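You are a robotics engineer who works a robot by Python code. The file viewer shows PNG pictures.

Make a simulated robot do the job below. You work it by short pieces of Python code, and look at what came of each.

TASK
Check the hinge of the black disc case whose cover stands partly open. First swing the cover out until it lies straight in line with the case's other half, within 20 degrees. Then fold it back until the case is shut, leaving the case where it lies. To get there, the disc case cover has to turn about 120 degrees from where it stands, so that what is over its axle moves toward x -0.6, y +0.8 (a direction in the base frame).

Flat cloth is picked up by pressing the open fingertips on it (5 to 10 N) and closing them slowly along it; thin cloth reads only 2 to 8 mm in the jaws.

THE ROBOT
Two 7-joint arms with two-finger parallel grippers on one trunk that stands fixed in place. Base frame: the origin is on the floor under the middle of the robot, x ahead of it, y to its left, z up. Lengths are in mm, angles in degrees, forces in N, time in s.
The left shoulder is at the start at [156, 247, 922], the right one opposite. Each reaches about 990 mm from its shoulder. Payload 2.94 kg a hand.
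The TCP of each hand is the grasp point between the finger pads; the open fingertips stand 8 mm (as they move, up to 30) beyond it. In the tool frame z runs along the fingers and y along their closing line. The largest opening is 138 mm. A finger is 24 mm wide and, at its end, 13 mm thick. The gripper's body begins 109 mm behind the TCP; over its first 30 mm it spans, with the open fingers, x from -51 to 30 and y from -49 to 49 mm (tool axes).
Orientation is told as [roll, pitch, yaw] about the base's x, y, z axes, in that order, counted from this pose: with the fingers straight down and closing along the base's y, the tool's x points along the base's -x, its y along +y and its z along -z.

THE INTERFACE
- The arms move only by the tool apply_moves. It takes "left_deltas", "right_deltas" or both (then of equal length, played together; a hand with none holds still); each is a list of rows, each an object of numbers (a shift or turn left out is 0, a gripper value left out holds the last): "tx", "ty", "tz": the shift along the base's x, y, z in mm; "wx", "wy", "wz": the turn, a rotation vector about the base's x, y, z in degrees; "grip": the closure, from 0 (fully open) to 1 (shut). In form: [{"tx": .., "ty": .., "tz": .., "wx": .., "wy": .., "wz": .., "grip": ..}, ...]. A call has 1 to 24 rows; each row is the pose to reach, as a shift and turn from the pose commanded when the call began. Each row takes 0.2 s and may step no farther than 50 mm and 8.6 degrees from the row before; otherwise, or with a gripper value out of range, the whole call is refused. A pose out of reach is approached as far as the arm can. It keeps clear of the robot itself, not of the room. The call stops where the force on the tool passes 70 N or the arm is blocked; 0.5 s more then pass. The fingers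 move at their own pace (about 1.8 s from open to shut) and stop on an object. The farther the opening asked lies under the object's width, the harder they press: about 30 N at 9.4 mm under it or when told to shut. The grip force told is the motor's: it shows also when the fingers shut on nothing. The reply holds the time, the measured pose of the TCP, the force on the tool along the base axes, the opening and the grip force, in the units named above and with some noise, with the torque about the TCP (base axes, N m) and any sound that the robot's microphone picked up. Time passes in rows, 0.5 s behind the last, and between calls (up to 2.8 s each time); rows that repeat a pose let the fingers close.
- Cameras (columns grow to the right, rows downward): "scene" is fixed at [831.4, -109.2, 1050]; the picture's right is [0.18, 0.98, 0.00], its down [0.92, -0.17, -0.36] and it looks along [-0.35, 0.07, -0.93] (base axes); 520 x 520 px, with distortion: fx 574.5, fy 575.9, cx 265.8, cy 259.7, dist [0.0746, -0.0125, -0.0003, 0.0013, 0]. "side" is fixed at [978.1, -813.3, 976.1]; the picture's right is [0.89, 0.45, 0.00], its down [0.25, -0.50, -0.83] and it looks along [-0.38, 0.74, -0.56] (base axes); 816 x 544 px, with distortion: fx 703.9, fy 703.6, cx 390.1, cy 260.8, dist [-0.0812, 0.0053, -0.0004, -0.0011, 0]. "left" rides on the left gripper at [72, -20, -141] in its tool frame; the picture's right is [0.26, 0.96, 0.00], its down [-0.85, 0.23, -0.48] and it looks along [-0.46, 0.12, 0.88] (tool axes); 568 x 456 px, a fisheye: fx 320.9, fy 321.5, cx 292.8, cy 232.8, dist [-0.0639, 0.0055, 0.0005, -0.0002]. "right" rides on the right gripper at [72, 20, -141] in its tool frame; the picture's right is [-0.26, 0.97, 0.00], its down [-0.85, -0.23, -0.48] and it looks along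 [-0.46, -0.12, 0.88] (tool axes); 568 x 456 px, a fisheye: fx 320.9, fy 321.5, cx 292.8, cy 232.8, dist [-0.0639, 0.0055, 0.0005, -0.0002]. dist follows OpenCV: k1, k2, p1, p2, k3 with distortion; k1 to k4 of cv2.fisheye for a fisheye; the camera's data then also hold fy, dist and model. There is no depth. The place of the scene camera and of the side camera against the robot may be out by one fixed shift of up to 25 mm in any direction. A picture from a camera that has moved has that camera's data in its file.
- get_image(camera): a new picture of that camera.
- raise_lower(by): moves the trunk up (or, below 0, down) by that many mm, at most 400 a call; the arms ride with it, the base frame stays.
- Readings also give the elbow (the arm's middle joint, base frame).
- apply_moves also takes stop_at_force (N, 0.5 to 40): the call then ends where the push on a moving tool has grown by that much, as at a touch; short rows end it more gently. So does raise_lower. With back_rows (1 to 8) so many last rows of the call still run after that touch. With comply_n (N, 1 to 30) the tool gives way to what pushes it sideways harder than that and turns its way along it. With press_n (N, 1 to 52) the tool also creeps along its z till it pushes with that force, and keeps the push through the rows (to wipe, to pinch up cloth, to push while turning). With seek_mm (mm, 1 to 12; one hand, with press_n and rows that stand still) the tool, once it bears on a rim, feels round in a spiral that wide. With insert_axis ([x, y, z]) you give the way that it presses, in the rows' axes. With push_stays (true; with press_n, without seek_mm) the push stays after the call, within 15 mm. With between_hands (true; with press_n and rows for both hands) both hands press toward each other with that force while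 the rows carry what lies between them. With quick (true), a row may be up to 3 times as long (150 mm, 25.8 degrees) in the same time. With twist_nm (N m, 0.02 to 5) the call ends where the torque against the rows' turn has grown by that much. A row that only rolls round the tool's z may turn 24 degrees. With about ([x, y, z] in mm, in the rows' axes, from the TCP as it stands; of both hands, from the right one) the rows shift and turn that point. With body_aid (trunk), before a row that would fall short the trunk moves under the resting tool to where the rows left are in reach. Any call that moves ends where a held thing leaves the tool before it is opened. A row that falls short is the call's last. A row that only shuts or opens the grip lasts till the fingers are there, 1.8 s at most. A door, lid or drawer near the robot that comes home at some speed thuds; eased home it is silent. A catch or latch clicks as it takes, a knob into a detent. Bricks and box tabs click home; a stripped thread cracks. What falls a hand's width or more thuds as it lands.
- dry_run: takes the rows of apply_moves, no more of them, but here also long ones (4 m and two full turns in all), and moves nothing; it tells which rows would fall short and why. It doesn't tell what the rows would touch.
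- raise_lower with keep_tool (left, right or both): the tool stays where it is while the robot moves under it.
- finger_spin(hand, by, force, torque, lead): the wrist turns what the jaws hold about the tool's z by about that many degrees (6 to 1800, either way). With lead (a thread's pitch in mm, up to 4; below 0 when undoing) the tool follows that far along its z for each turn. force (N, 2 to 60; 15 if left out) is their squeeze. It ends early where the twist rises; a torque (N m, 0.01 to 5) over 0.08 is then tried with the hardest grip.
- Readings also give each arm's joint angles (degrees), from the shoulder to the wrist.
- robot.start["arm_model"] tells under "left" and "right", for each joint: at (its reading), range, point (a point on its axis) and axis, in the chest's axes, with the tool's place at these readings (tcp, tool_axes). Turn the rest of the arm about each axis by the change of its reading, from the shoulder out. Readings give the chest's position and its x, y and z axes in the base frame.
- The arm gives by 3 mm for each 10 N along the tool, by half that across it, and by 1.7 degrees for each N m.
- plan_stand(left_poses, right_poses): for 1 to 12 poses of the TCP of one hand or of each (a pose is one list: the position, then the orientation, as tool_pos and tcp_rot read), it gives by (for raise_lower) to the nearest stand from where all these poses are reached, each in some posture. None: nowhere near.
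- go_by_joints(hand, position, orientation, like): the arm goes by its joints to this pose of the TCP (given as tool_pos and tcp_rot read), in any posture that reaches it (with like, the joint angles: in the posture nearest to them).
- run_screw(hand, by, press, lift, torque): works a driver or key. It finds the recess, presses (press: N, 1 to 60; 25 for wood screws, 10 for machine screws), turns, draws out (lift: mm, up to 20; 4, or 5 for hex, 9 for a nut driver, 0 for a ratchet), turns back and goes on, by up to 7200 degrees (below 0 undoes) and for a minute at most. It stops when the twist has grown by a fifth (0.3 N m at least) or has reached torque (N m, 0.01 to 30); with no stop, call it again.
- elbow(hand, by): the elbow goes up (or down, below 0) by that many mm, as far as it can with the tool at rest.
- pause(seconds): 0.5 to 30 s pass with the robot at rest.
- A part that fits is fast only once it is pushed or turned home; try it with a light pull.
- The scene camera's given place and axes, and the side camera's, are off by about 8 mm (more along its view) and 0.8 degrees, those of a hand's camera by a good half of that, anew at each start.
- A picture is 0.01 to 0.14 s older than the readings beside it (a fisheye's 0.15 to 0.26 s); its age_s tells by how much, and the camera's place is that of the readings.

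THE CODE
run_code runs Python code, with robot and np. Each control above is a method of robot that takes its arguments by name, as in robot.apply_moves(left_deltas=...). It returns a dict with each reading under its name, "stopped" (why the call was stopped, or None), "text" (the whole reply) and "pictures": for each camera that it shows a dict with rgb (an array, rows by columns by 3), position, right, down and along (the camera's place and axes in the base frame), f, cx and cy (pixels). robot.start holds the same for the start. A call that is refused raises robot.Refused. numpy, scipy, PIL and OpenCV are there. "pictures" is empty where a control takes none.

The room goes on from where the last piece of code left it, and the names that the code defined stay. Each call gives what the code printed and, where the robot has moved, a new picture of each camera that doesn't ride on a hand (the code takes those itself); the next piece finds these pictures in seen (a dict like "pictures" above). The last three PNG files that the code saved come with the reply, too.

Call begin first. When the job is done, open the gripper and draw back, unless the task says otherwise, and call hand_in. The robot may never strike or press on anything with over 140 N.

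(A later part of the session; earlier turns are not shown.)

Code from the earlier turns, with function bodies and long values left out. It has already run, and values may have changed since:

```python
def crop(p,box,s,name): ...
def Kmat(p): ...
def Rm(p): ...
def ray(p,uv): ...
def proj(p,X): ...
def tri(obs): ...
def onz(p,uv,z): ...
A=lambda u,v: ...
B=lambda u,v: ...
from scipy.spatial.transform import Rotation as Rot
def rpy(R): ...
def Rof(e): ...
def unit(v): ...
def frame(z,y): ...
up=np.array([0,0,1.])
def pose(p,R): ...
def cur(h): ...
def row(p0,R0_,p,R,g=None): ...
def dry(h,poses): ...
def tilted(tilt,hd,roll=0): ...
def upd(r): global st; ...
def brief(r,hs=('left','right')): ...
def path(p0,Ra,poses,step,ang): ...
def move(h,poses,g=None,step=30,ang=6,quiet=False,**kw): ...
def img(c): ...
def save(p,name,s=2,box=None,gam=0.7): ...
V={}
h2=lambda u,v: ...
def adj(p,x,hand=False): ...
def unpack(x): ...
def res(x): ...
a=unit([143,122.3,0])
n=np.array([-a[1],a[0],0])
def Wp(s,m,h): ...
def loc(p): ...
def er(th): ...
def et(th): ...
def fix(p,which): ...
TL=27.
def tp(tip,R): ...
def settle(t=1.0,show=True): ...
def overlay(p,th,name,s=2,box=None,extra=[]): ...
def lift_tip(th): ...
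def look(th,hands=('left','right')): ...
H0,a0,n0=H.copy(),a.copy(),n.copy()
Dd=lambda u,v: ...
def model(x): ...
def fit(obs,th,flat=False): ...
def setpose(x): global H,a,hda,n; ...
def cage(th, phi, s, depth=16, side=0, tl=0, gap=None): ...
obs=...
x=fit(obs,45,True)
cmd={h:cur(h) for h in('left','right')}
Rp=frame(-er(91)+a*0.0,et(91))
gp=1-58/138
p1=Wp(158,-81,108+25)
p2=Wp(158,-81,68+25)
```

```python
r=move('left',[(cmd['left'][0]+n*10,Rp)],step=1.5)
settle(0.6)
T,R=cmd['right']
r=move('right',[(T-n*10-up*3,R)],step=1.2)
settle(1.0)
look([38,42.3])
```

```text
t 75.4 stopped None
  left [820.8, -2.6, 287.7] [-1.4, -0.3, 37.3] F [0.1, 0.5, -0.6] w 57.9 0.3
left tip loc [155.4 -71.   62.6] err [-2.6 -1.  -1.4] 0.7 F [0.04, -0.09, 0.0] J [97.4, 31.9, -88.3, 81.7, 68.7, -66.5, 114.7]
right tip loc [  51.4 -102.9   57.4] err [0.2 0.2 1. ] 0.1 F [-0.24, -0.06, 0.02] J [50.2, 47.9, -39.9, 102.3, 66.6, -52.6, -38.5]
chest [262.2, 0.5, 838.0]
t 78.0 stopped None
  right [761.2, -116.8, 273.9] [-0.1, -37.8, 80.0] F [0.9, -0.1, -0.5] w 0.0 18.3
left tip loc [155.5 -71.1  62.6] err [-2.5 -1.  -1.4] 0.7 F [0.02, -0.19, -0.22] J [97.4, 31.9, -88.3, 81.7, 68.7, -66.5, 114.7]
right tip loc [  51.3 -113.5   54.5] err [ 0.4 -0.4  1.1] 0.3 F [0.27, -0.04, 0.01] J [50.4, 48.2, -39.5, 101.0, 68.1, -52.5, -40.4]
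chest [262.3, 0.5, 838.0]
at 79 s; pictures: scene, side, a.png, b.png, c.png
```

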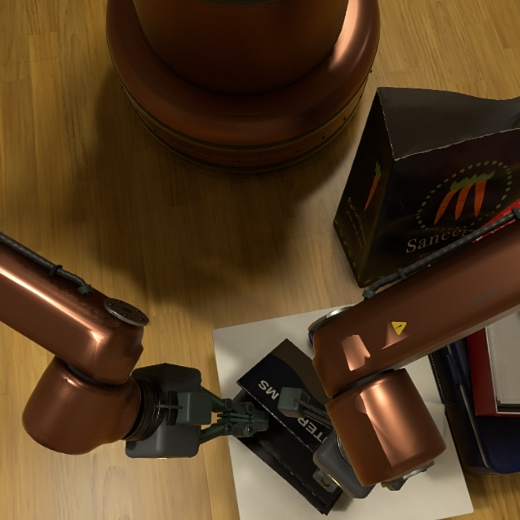

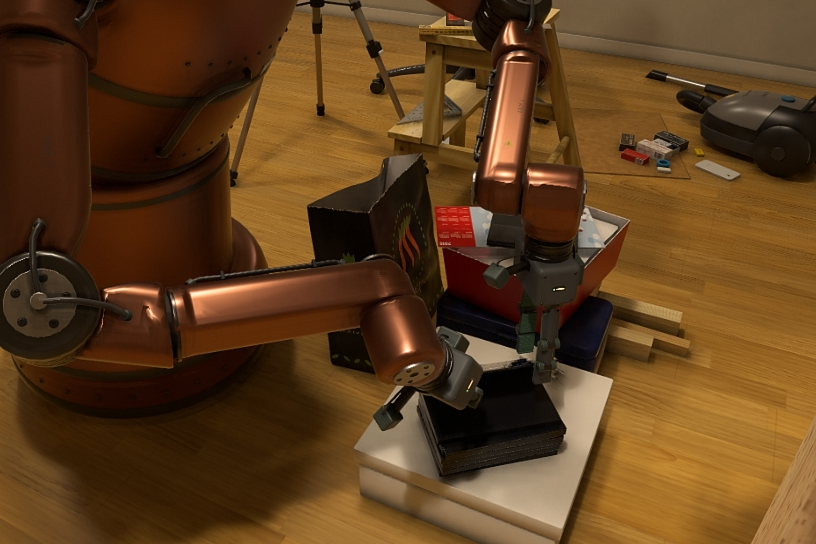

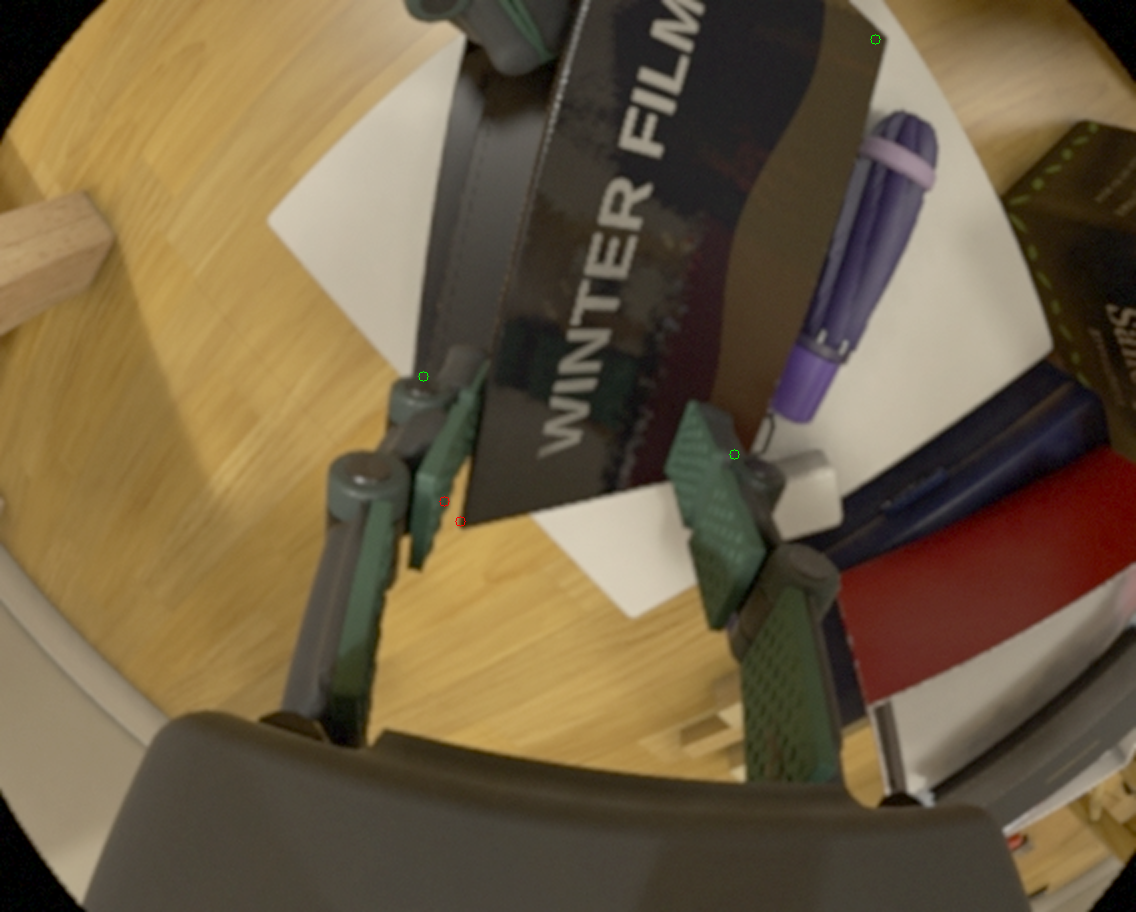

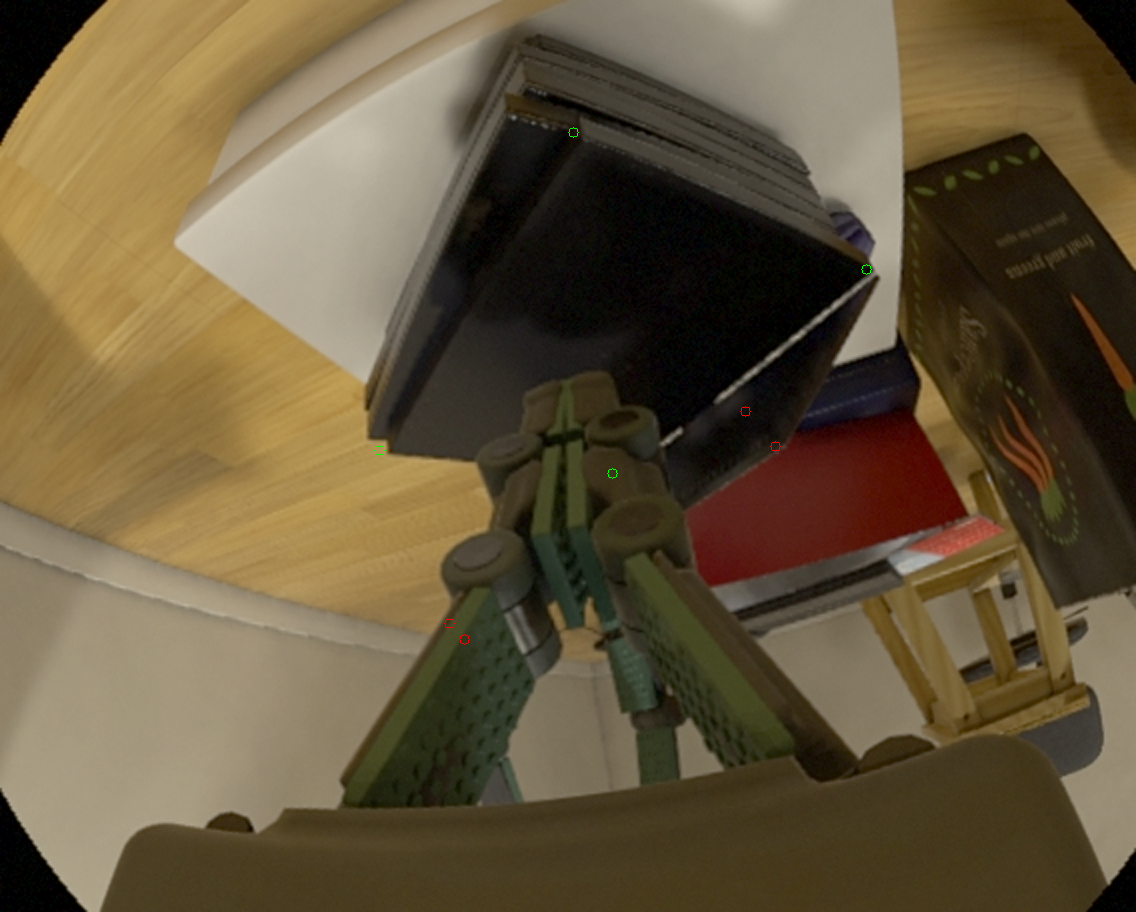

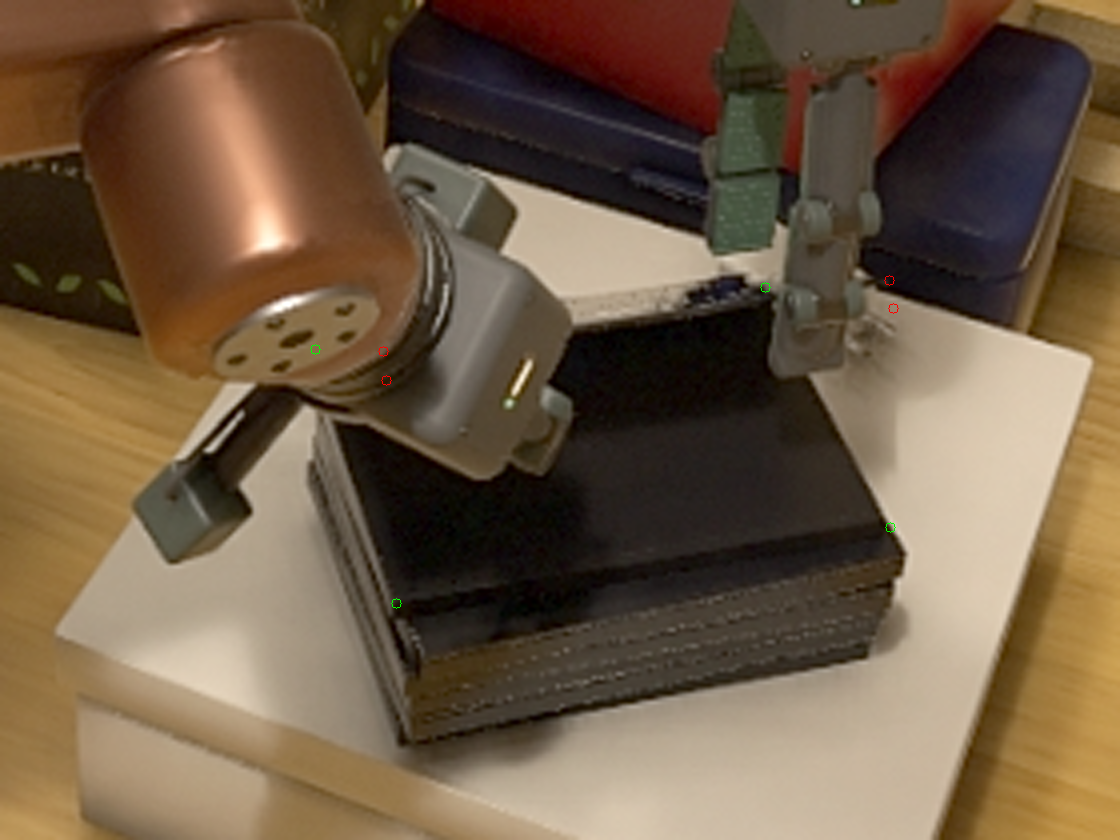

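```python
R=cmd['right'][1]
r=move('right',[tp(Wp(52,-108,30),R),tp(Wp(54,-103,15),R)],step=2.5)
T,R=cmd['right']
r=move('right',[(T-up*14,R)],step=0.7,stop_at_force=2.0,quiet=True);brief(r)
settle(0.6)
r=upd(robot.apply_moves(right_deltas=[{}]*6,press_n=5,insert_axis=[0,0,-1],push_stays=True));print(r['text'])
cmd['right']=cur('right')
settle(0.6)
look([42.3])
```

```text
t 82.7 stopped None
  right [758.3, -106.4, 237.5] [0.2, -38.3, 79.9] F [-0.7, -0.8, -0.1] w 0.0 18.8
resync time: 86.1
left_tool_pos: [819.3, -3.0, 287.9]
left_tcp_rot: [-2.4, -0.5, 37.4]
left_force: [1.2, -0.4, -0.6]
left_wrist_torque: [-0.03, 0.03, 0.01]
left_grip_width: 57.9
left_finger_force: 0.4
left_joint angles: [95.3, 32.2, -85.7, 82.5, 66.1, -67.8, 114.4]
left_elbow: [564.2, 293.9, 725.8]
right_tool_pos: [757.7, -106.0, 227.4]
right_tcp_rot: [0.2, -38.3, 79.9]
right_force: [-0.8, 0.9, 0.3]
right_wrist_torque: [0.06, -0.02, 0.01]
right_grip_width: 0.0
right_finger_force: 24.0
right_joint angles: [49.2, 42.3, -38.9, 93.6, 66.7, -51.3, -46.1]
right_elbow: [376.7, -445.6, 567.4]
right joints allow a turn about the tool's z of: [280.0, -110.0]
trunk travel left (down, up): [-13.0, 721.0]
chest position: [261.0, -0.5, 839.0]
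chest axes: [[0.8314, 0.0002, -0.5557], [-0.0001, 1.0, 0.0003], [0.5557, -0.0002, 0.8314]]
stops so far: 1
stopped in row 14 (right hand): the force on the tool changed by as much as was asked; the commanded pose now lies on the row's line, as far along as the tool got
t 86.1 stopped stopped in row 14 (right hand): the force on the tool changed by as much as was asked; the commanded pose now lies on the row's line, as far along as the tool got
  left [819.3, -3.0, 287.9] [-2.4, -0.5, 37.4] F [1.2, -0.4, -0.6] w 57.9 0.4
  right [757.7, -106.0, 227.4] [0.2, -38.3, 79.9] F [-0.8, 0.9, 0.3] w 0.0 24.0
left tip loc [155.  -70.4  62.8] err [-3.6 -0.5 -1.2] 1.5 F [0.16, -0.29, 0.06] J [95.4, 32.2, -85.7, 82.4, 66.1, -67.8, 114.4]
right tip loc [  55.2 -103.4    8.2] err [ 0.5 -0.3  0. ] 0.0 F [-0.49, 0.83, 1.54] J [49.2, 42.4, -39.0, 93.6, 66.8, -51.3, -46.1]
chest [261.2, -0.5, 838.9]
time: 88.1
left_tool_pos: [819.2, -2.7, 288.3]
left_tcp_rot: [-2.4, -0.5, 37.4]
left_force: [-0.2, -1.0, 0.2]
left_mean force: [0.2, -0.39, 0.1]
left_wrist_torque: [-0.04, -0.03, 0.03]
left_grip_width: 57.9
left_finger_force: 0.1
left_joint angles: [95.3, 32.1, -85.7, 82.4, 66.1, -67.8, 114.4]
left_elbow: [564.2, 293.9, 725.8]
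right_tool_pos: [759.3, -107.0, 227.6]
right_tcp_rot: [-0.1, -38.2, 80.0]
right_force: [-0.9, 0.8, 6.6]
right_mean force: [-0.97, 0.79, 4.81]
right_still pressing with: 5
right_wrist_torque: [0.12, 0.04, 0.06]
right_grip_width: 0.0
right_finger_force: 24.1
right_joint angles: [49.3, 42.3, -38.9, 93.3, 66.9, -51.2, -46.4]
right_elbow: [376.7, -445.6, 567.4]
right joints allow a turn about the tool's z of: [280.0, -110.0]
trunk travel left (down, up): [-13.0, 721.0]
chest position: [260.6, -0.5, 839.1]
chest axes: [[0.8317, 0.0001, -0.5553], [0.0, 1.0, 0.0002], [0.5553, -0.0002, 0.8317]]
stops so far: 1
left tip loc [153.6 -71.6  64.3] err [-4.  -2.3  0.3] 1.5 F [0.41, -0.8, 0.26] J [95.4, 32.1, -85.7, 82.4, 66.2, -67.8, 114.4]
right tip loc [  55.7 -105.     8.5] err [ 0.2 -0.2  0.1] 0.0 F [-0.53, 1.18, 5.1] J [49.3, 42.3, -38.9, 93.3, 66.9, -51.2, -46.4]
chest [260.5, -0.5, 839.0]
at 89 s; pictures: scene, side, a.png, b.png, c.png
```

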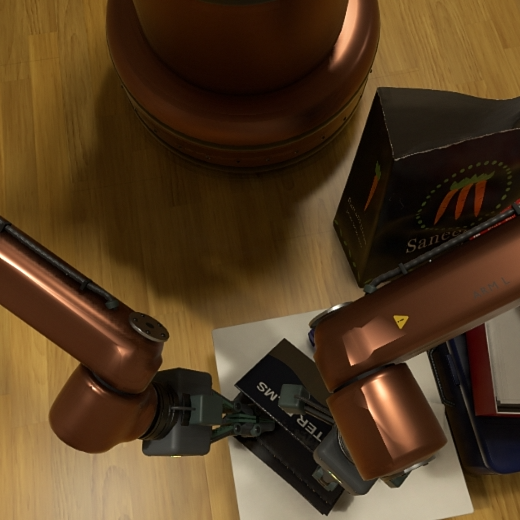

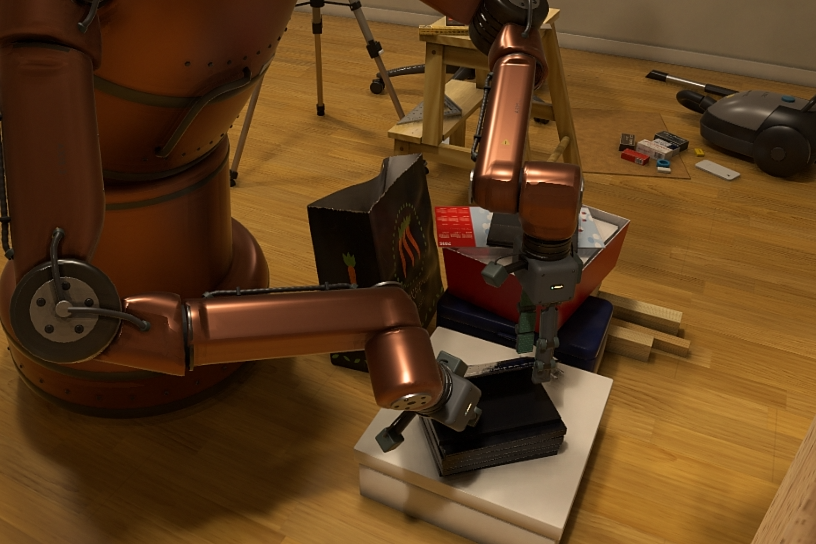

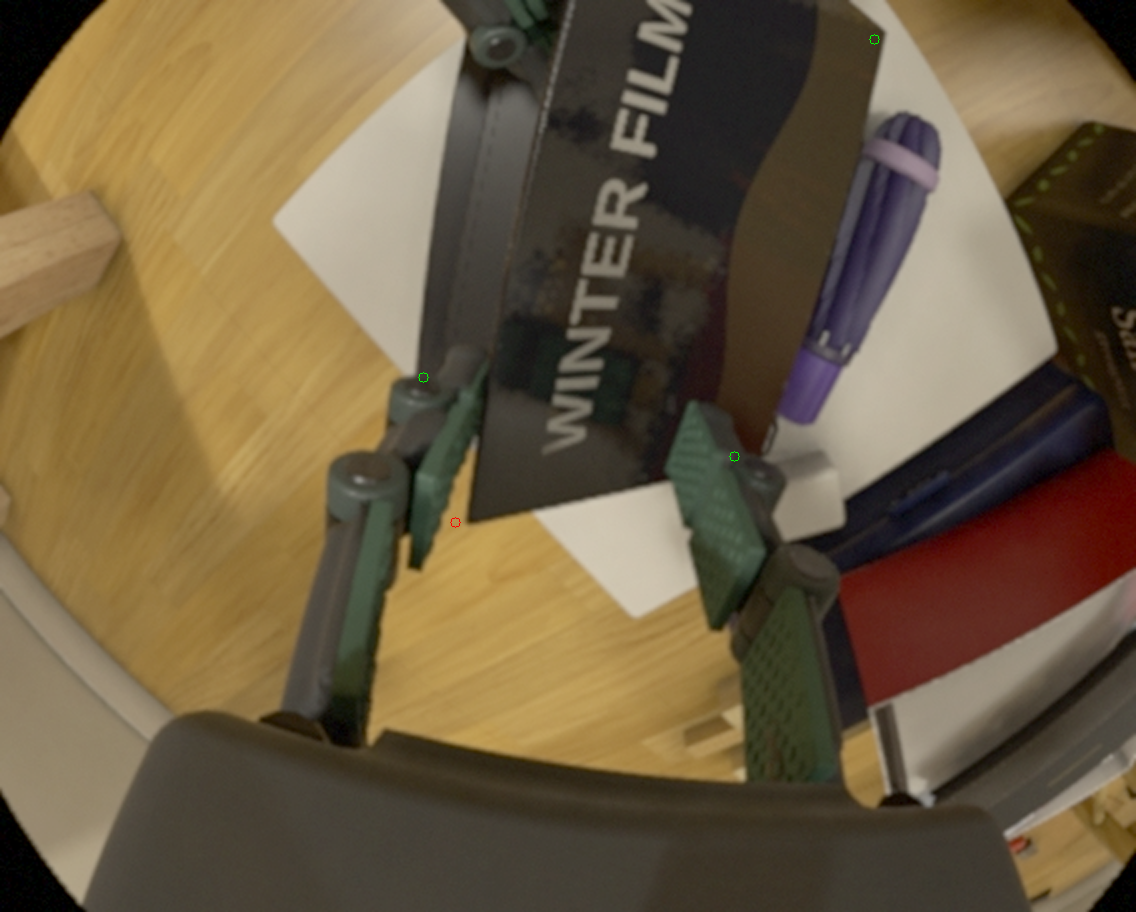

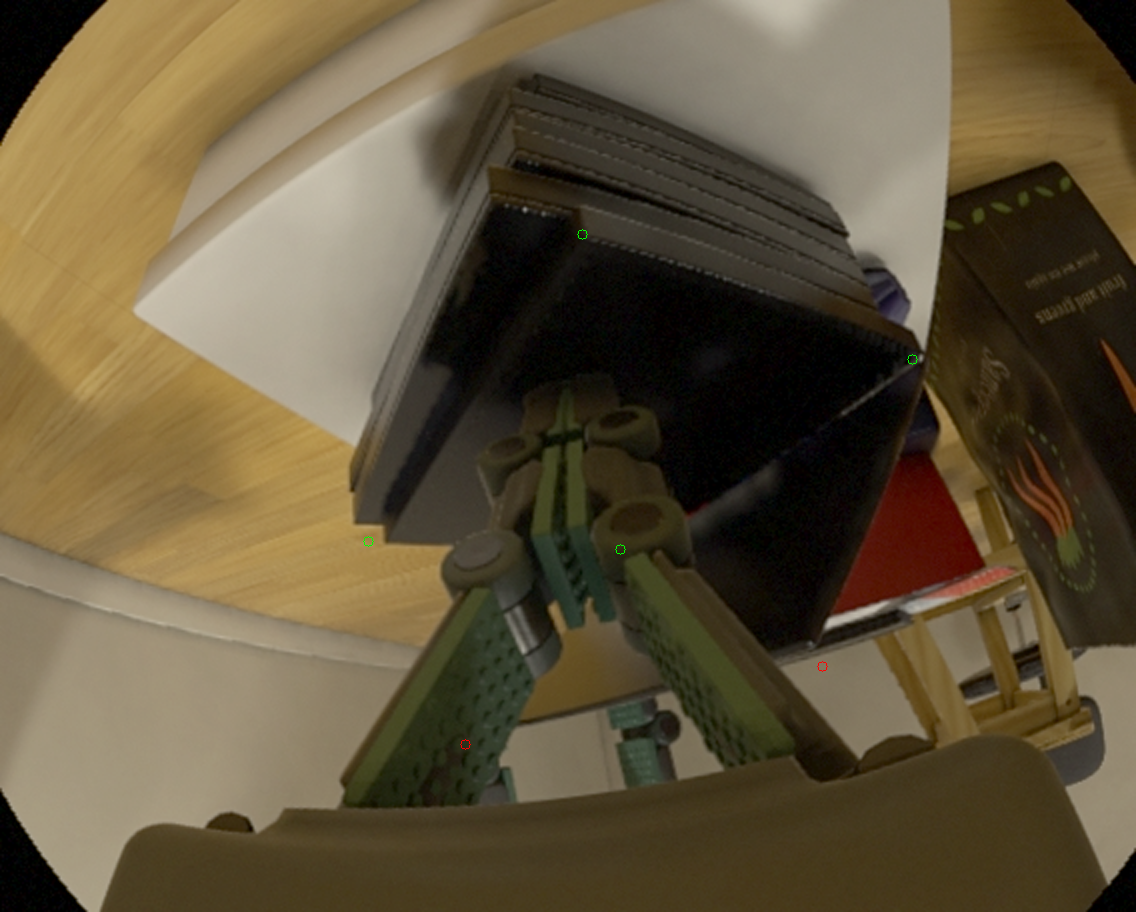

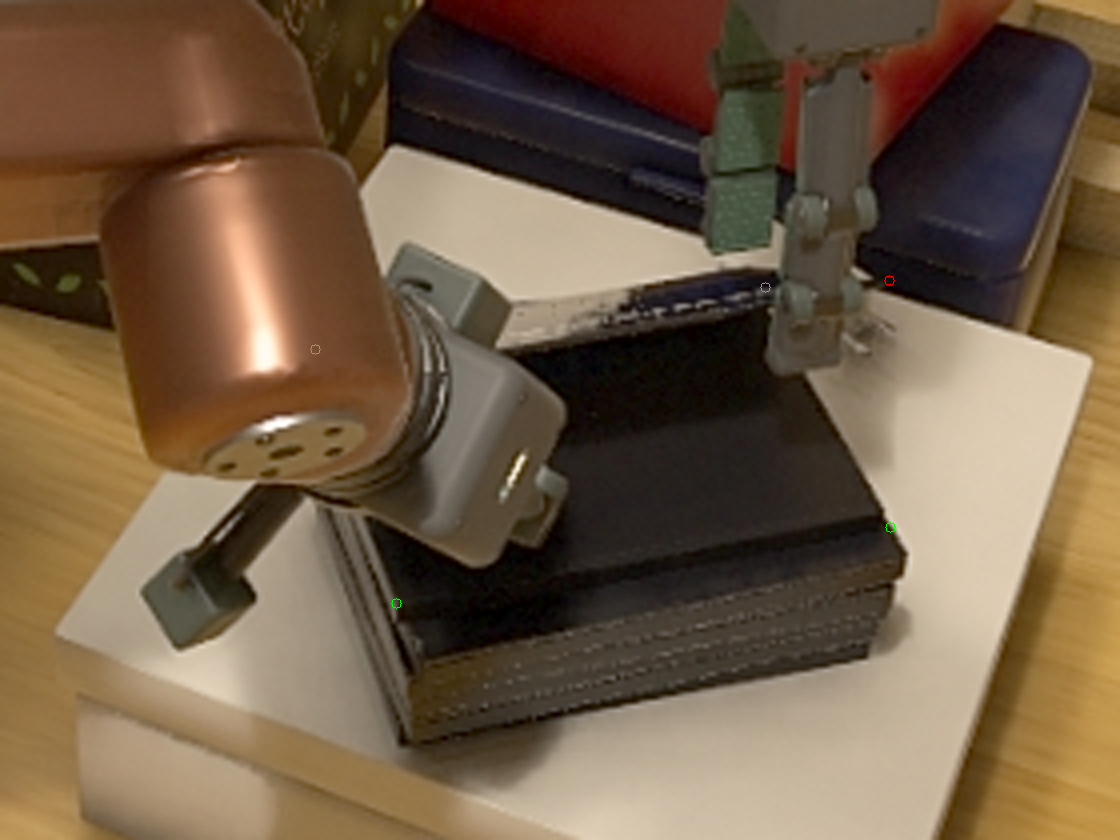

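```python
V['scene']=fix(img('scene'),'scene')
obs=[('baseL',V['right'],h2(583,233)),('baseR',V['right'],h2(384,542)),('hinL',V['right'],h2(922,358)),('covL',V['right'],h2(816,645)),
('baseR',V['side'],Dd(881,519)),('covR',V['left'],h2(469,523)),('hinL',V['left'],h2(885,32)),('covL',V['scene'],(234,383)),('hinL',V['scene'],(284,339))]
x=fit(obs,42,True);setpose(x);th=x[6]
def avgcur(h,k=4):
    Ps=[];Rs=[]
    for i in range(k):
        upd(robot.get_image(camera='scene'));T,R=cur(h);Ps.append(T);Rs.append(R)
    return np.mean(Ps,0),Rot.from_matrix(Rs).mean().as_matrix()
cmd['left']=avgcur('left')
T,R=cmd['left'];e=Wp(155,0,1)+er(th)*133
print('edge in tool',R.T@(e-T),loc(T))
```

```text
ds,dm,dh, rot, theta [-2.  22.2 -0.   0.  -0.  -1.4 39.9] rms 1.33
[650.8 -43.6 198. ] [0.8 0.6 0. ] 39.1380570073949
edge in tool [ -0.2 -26.3   6.2] [155.5 -75.5  91.3]
at 89 s; pictures: none, as the robot has not moved
```

```python
def cg(th,phi,s,ey,ez,tl=0):
    R=frame(-er(phi)*np.cos(np.radians(tl))+a*np.sin(np.radians(tl)),et(phi))
    e=Wp(s,0,1)+er(th)*133
    return (e-R[:,1]*ey-R[:,2]*ez,R)
ps=[cg(t,92,155,-26.5,6.2+3*min(1,(t-39.9)/10)) for t in np.linspace(41,65,22)]
print(dry('left',ps))
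r=move('left',ps,step=6,ang=2,stop_at_force=4);brief(r)
settle(0.6)
look([60,65,70])
```

```text
every row is in reach
t 94.2 stopped None
  left [791.1, 33.0, 327.7] [-1.9, 0.0, 39.1] F [0.1, -0.9, -0.3] w 57.9 0.1
t 94.2 stopped None
  left [791.1, 33.0, 327.7] [-1.9, 0.0, 39.1] F [0.1, -0.9, -0.3] w 57.9 0.1
  right [759.3, -107.6, 227.1] [-0.1, -38.0, 80.0] F [-0.8, 0.0, 4.8] w 0.0 24.2
left tip loc [157.4 -30.1 102.7] err [ 1.7  1.7 -0.1] 0.1 F [0.04, -0.27, 0.13] J [95.6, 41.0, -84.6, 96.4, 66.0, -71.2, 120.6]
right tip loc [  56.4 -107.3    7.8] err [ 0.  -0.6 -0.5] 0.2 F [0.07, 0.34, 5.18] J [49.3, 42.4, -38.9, 93.4, 66.9, -51.2, -46.4]
chest [260.5, -1.4, 837.3]
at 95 s; pictures: scene, side, a.png, b.png, c.png
```

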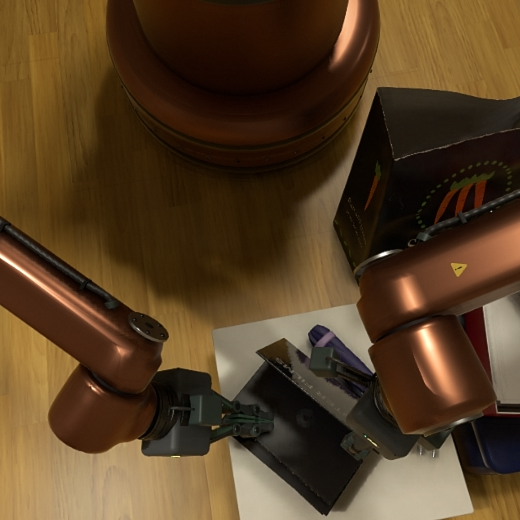

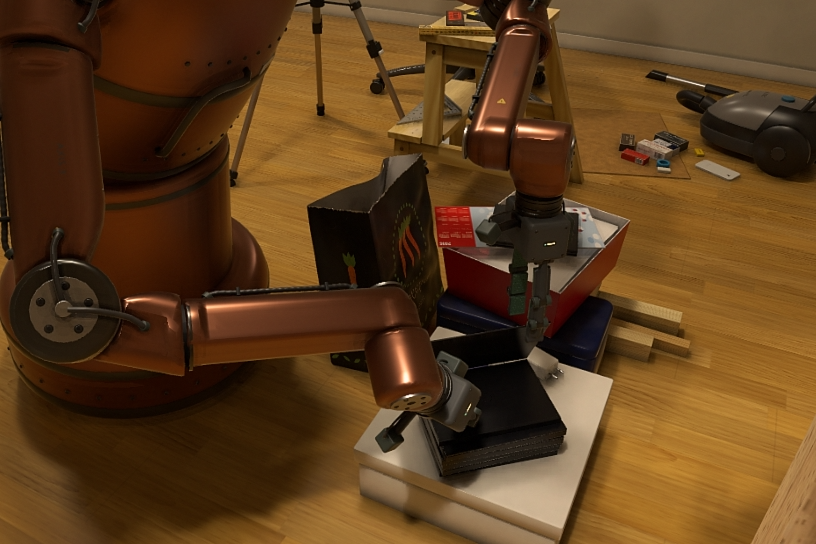

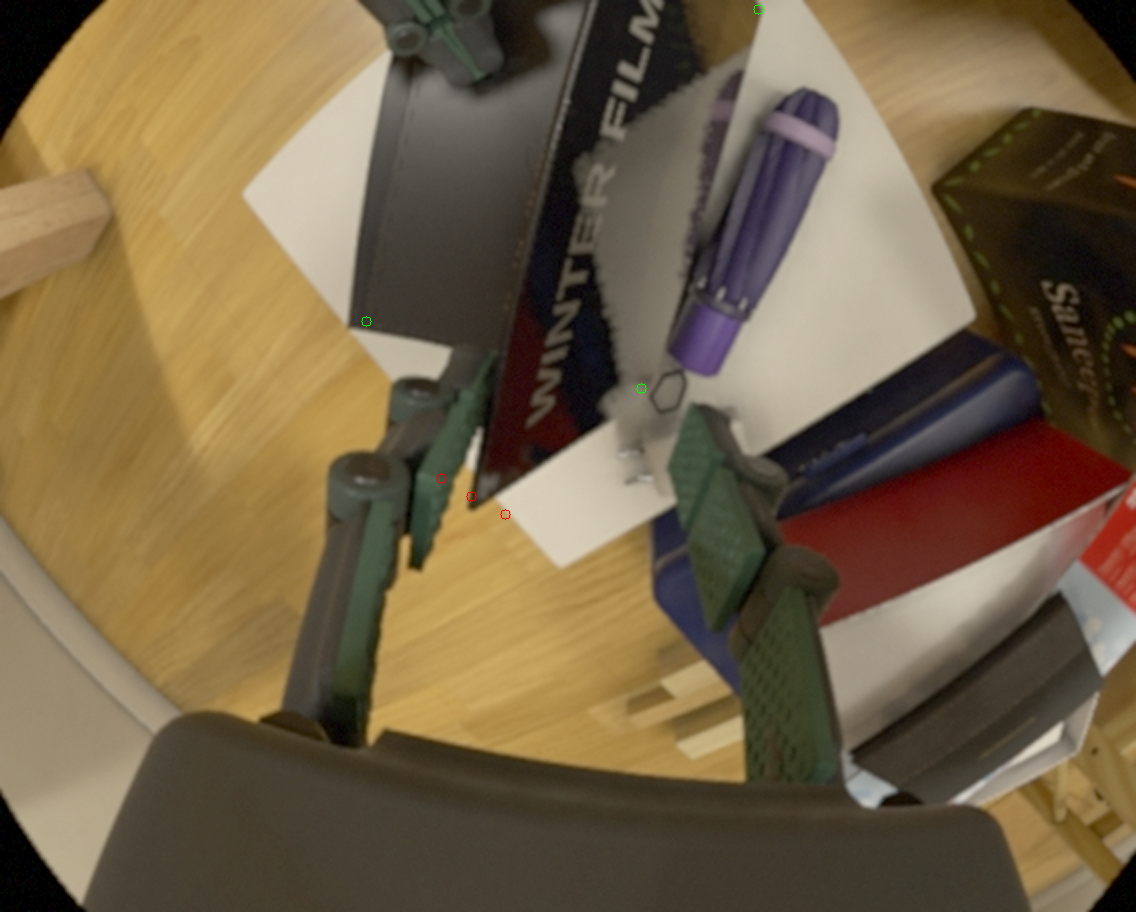

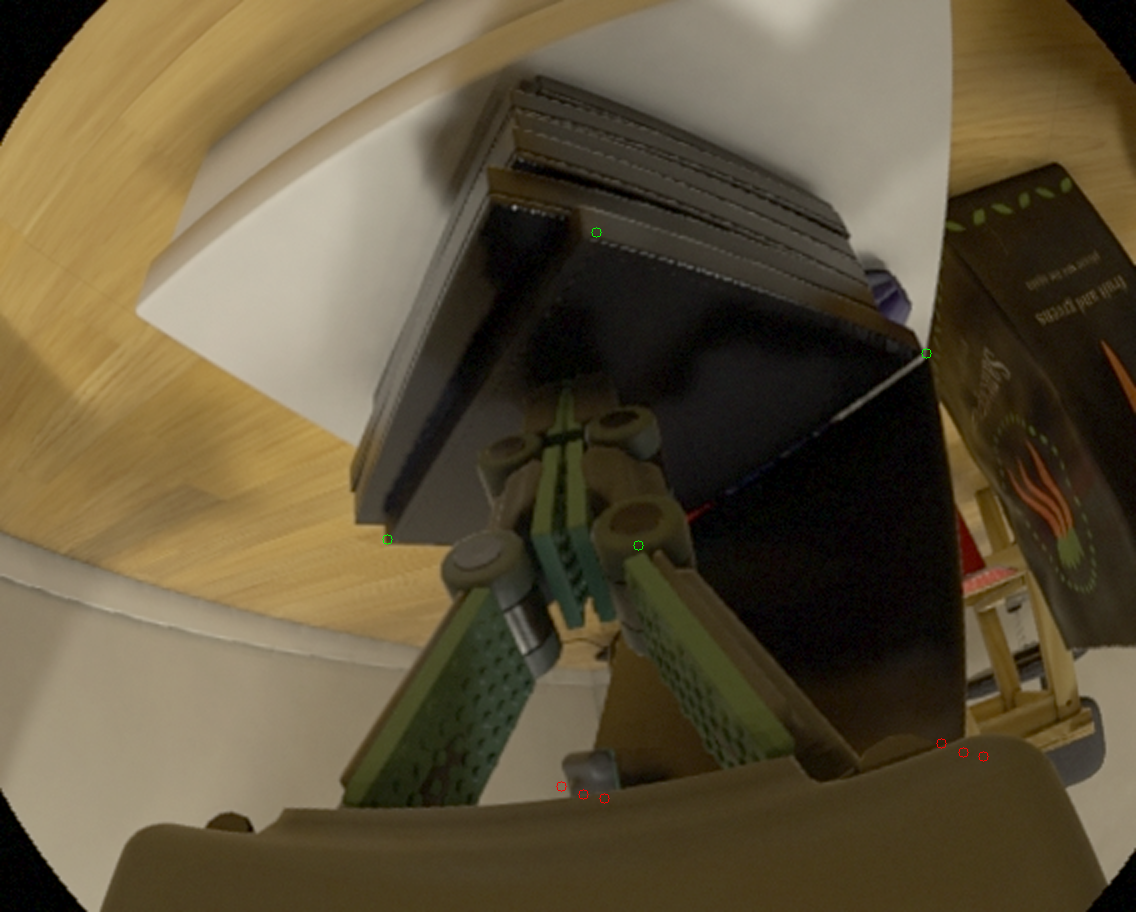

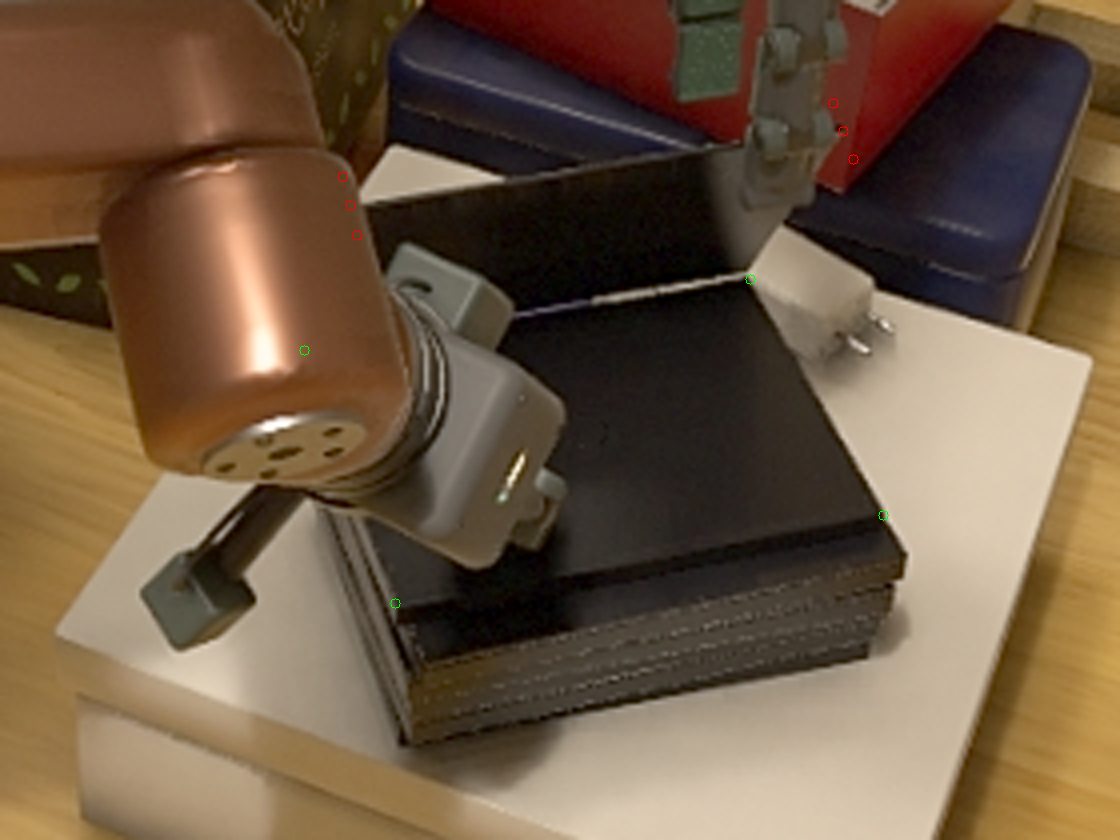

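```python
ps=[cg(t,92,155,-26.5,9.2-5*(t-65)/20) for t in np.linspace(66.3,85,16)]
r=move('left',ps,step=6,ang=2,stop_at_force=4)
r=move('left',[cg(85,92,155,-8,2)],step=3)
settle(1.0)
look([75,80,85,90])
```

```text
t 98.5 stopped None
  left [763.2, 66.8, 334.9] [-2.1, 0.1, 39.2] F [0.8, 0.3, 0.3] w 57.9 0.1
t 100.3 stopped None
  left [774.5, 52.5, 332.2] [-2.0, -0.2, 39.1] F [-0.2, 1.2, 0.1] w 57.9 0.1
left tip loc [156.9  -4.2 107.1] err [ 1.2  1.4 -1.1] 0.2 F [0.19, -0.36, -0.18] J [94.4, 44.9, -84.8, 102.1, 64.6, -71.4, 122.6]
right tip loc [  56.3 -107.1    7.9] err [-0.1 -0.5 -0.4] 0.2 F [-0.06, -0.01, 4.75] J [49.3, 42.4, -38.9, 93.3, 66.9, -51.2, -46.4]
chest [260.4, -1.4, 837.4]
at 101 s; pictures: scene, side, a.png, b.png, c.png
```

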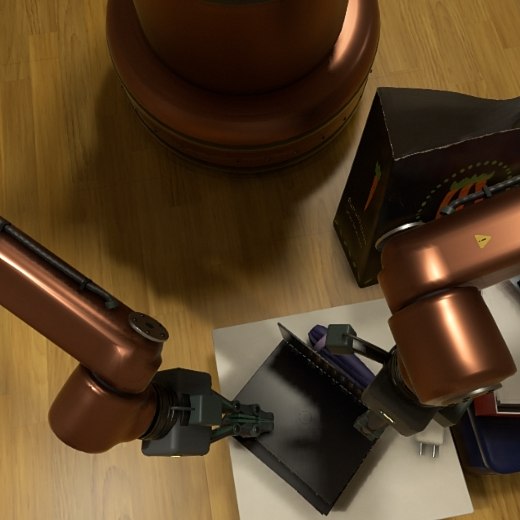

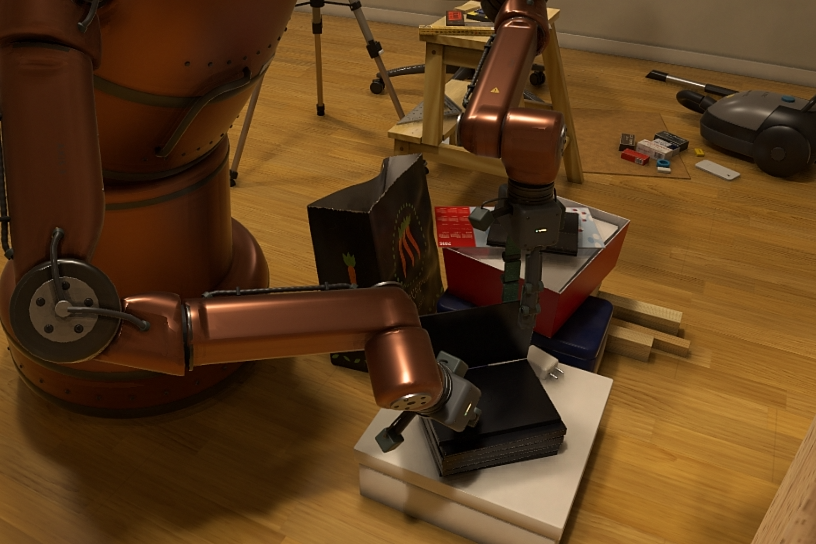

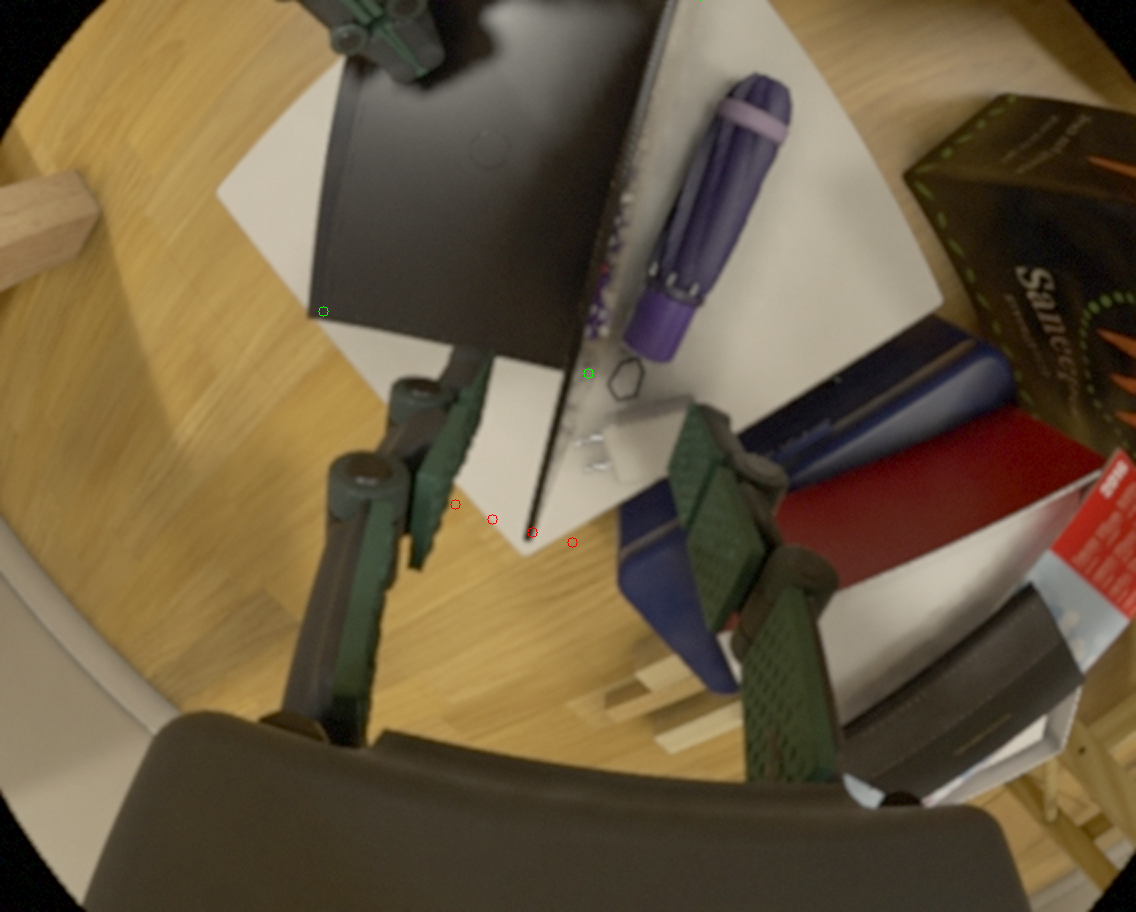

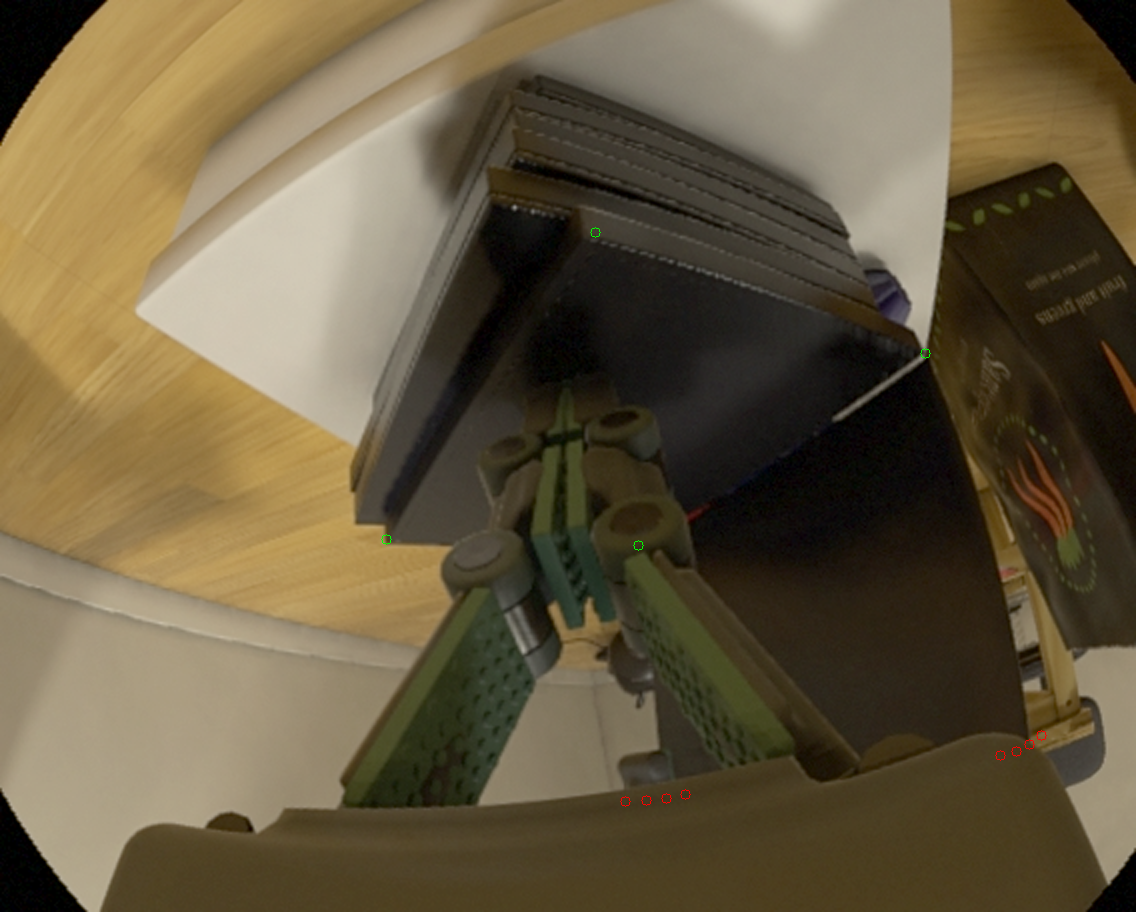

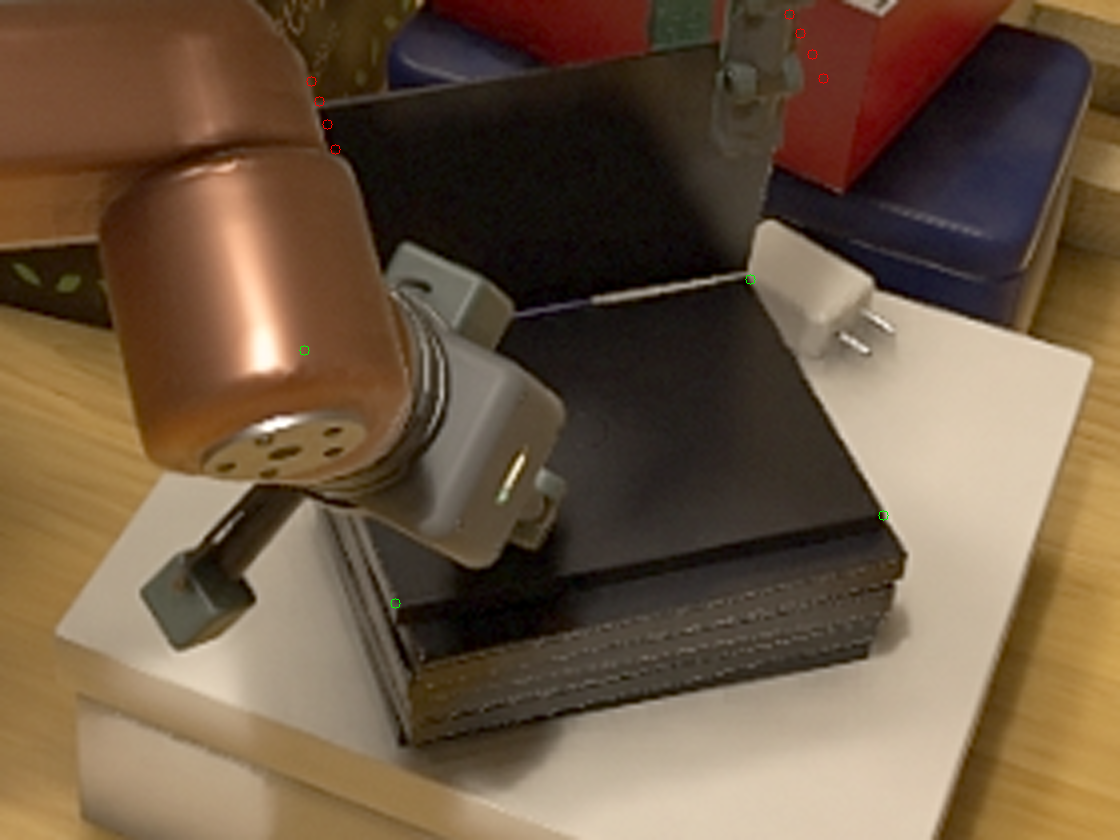

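```python
r=move('left',[cg(85,92,150,6,2)],step=3)
def drag(d,k=12,pn=3):
    rows=[dict(tx=float(d[0]*i/k),ty=float(d[1]*i/k)) for i in range(1,k+1)]
    r=upd(robot.apply_moves(right_deltas=rows+[rows[-1]]*2,press_n=pn,insert_axis=[0,0,-1],push_stays=True));brief(r,('right',));return r
drag(-n0*11+a0*1)
settle(0.6)
look([85])
```

```text
t 103.3 stopped None
  left [777.7, 39.7, 332.2] [-2.0, -0.3, 39.2] F [-0.6, 0.5, -0.4] w 57.9 0.1
t 106.3 stopped None
  right [766.7, -114.9, 227.8] [-0.2, -38.4, 80.2] F [-0.8, 0.1, 4.7] w 0.0 24.0
left tip loc [152.2 -18.7 106.3] err [ 1.8  1.1 -2.4] 0.3 F [-0.25, -0.01, 0.03] J [94.9, 42.7, -84.5, 100.1, 64.7, -71.9, 122.7]
right tip loc [  57.  -116.9    8.1] err [ 6.5 -7.7 -0.3] 0.1 F [-0.03, 0.4, 4.1] J [49.9, 42.7, -38.3, 92.1, 68.6, -51.4, -48.2]
chest [261.9, 0.5, 837.8]
at 107 s; pictures: scene, side, a.png, b.png, c.png
```

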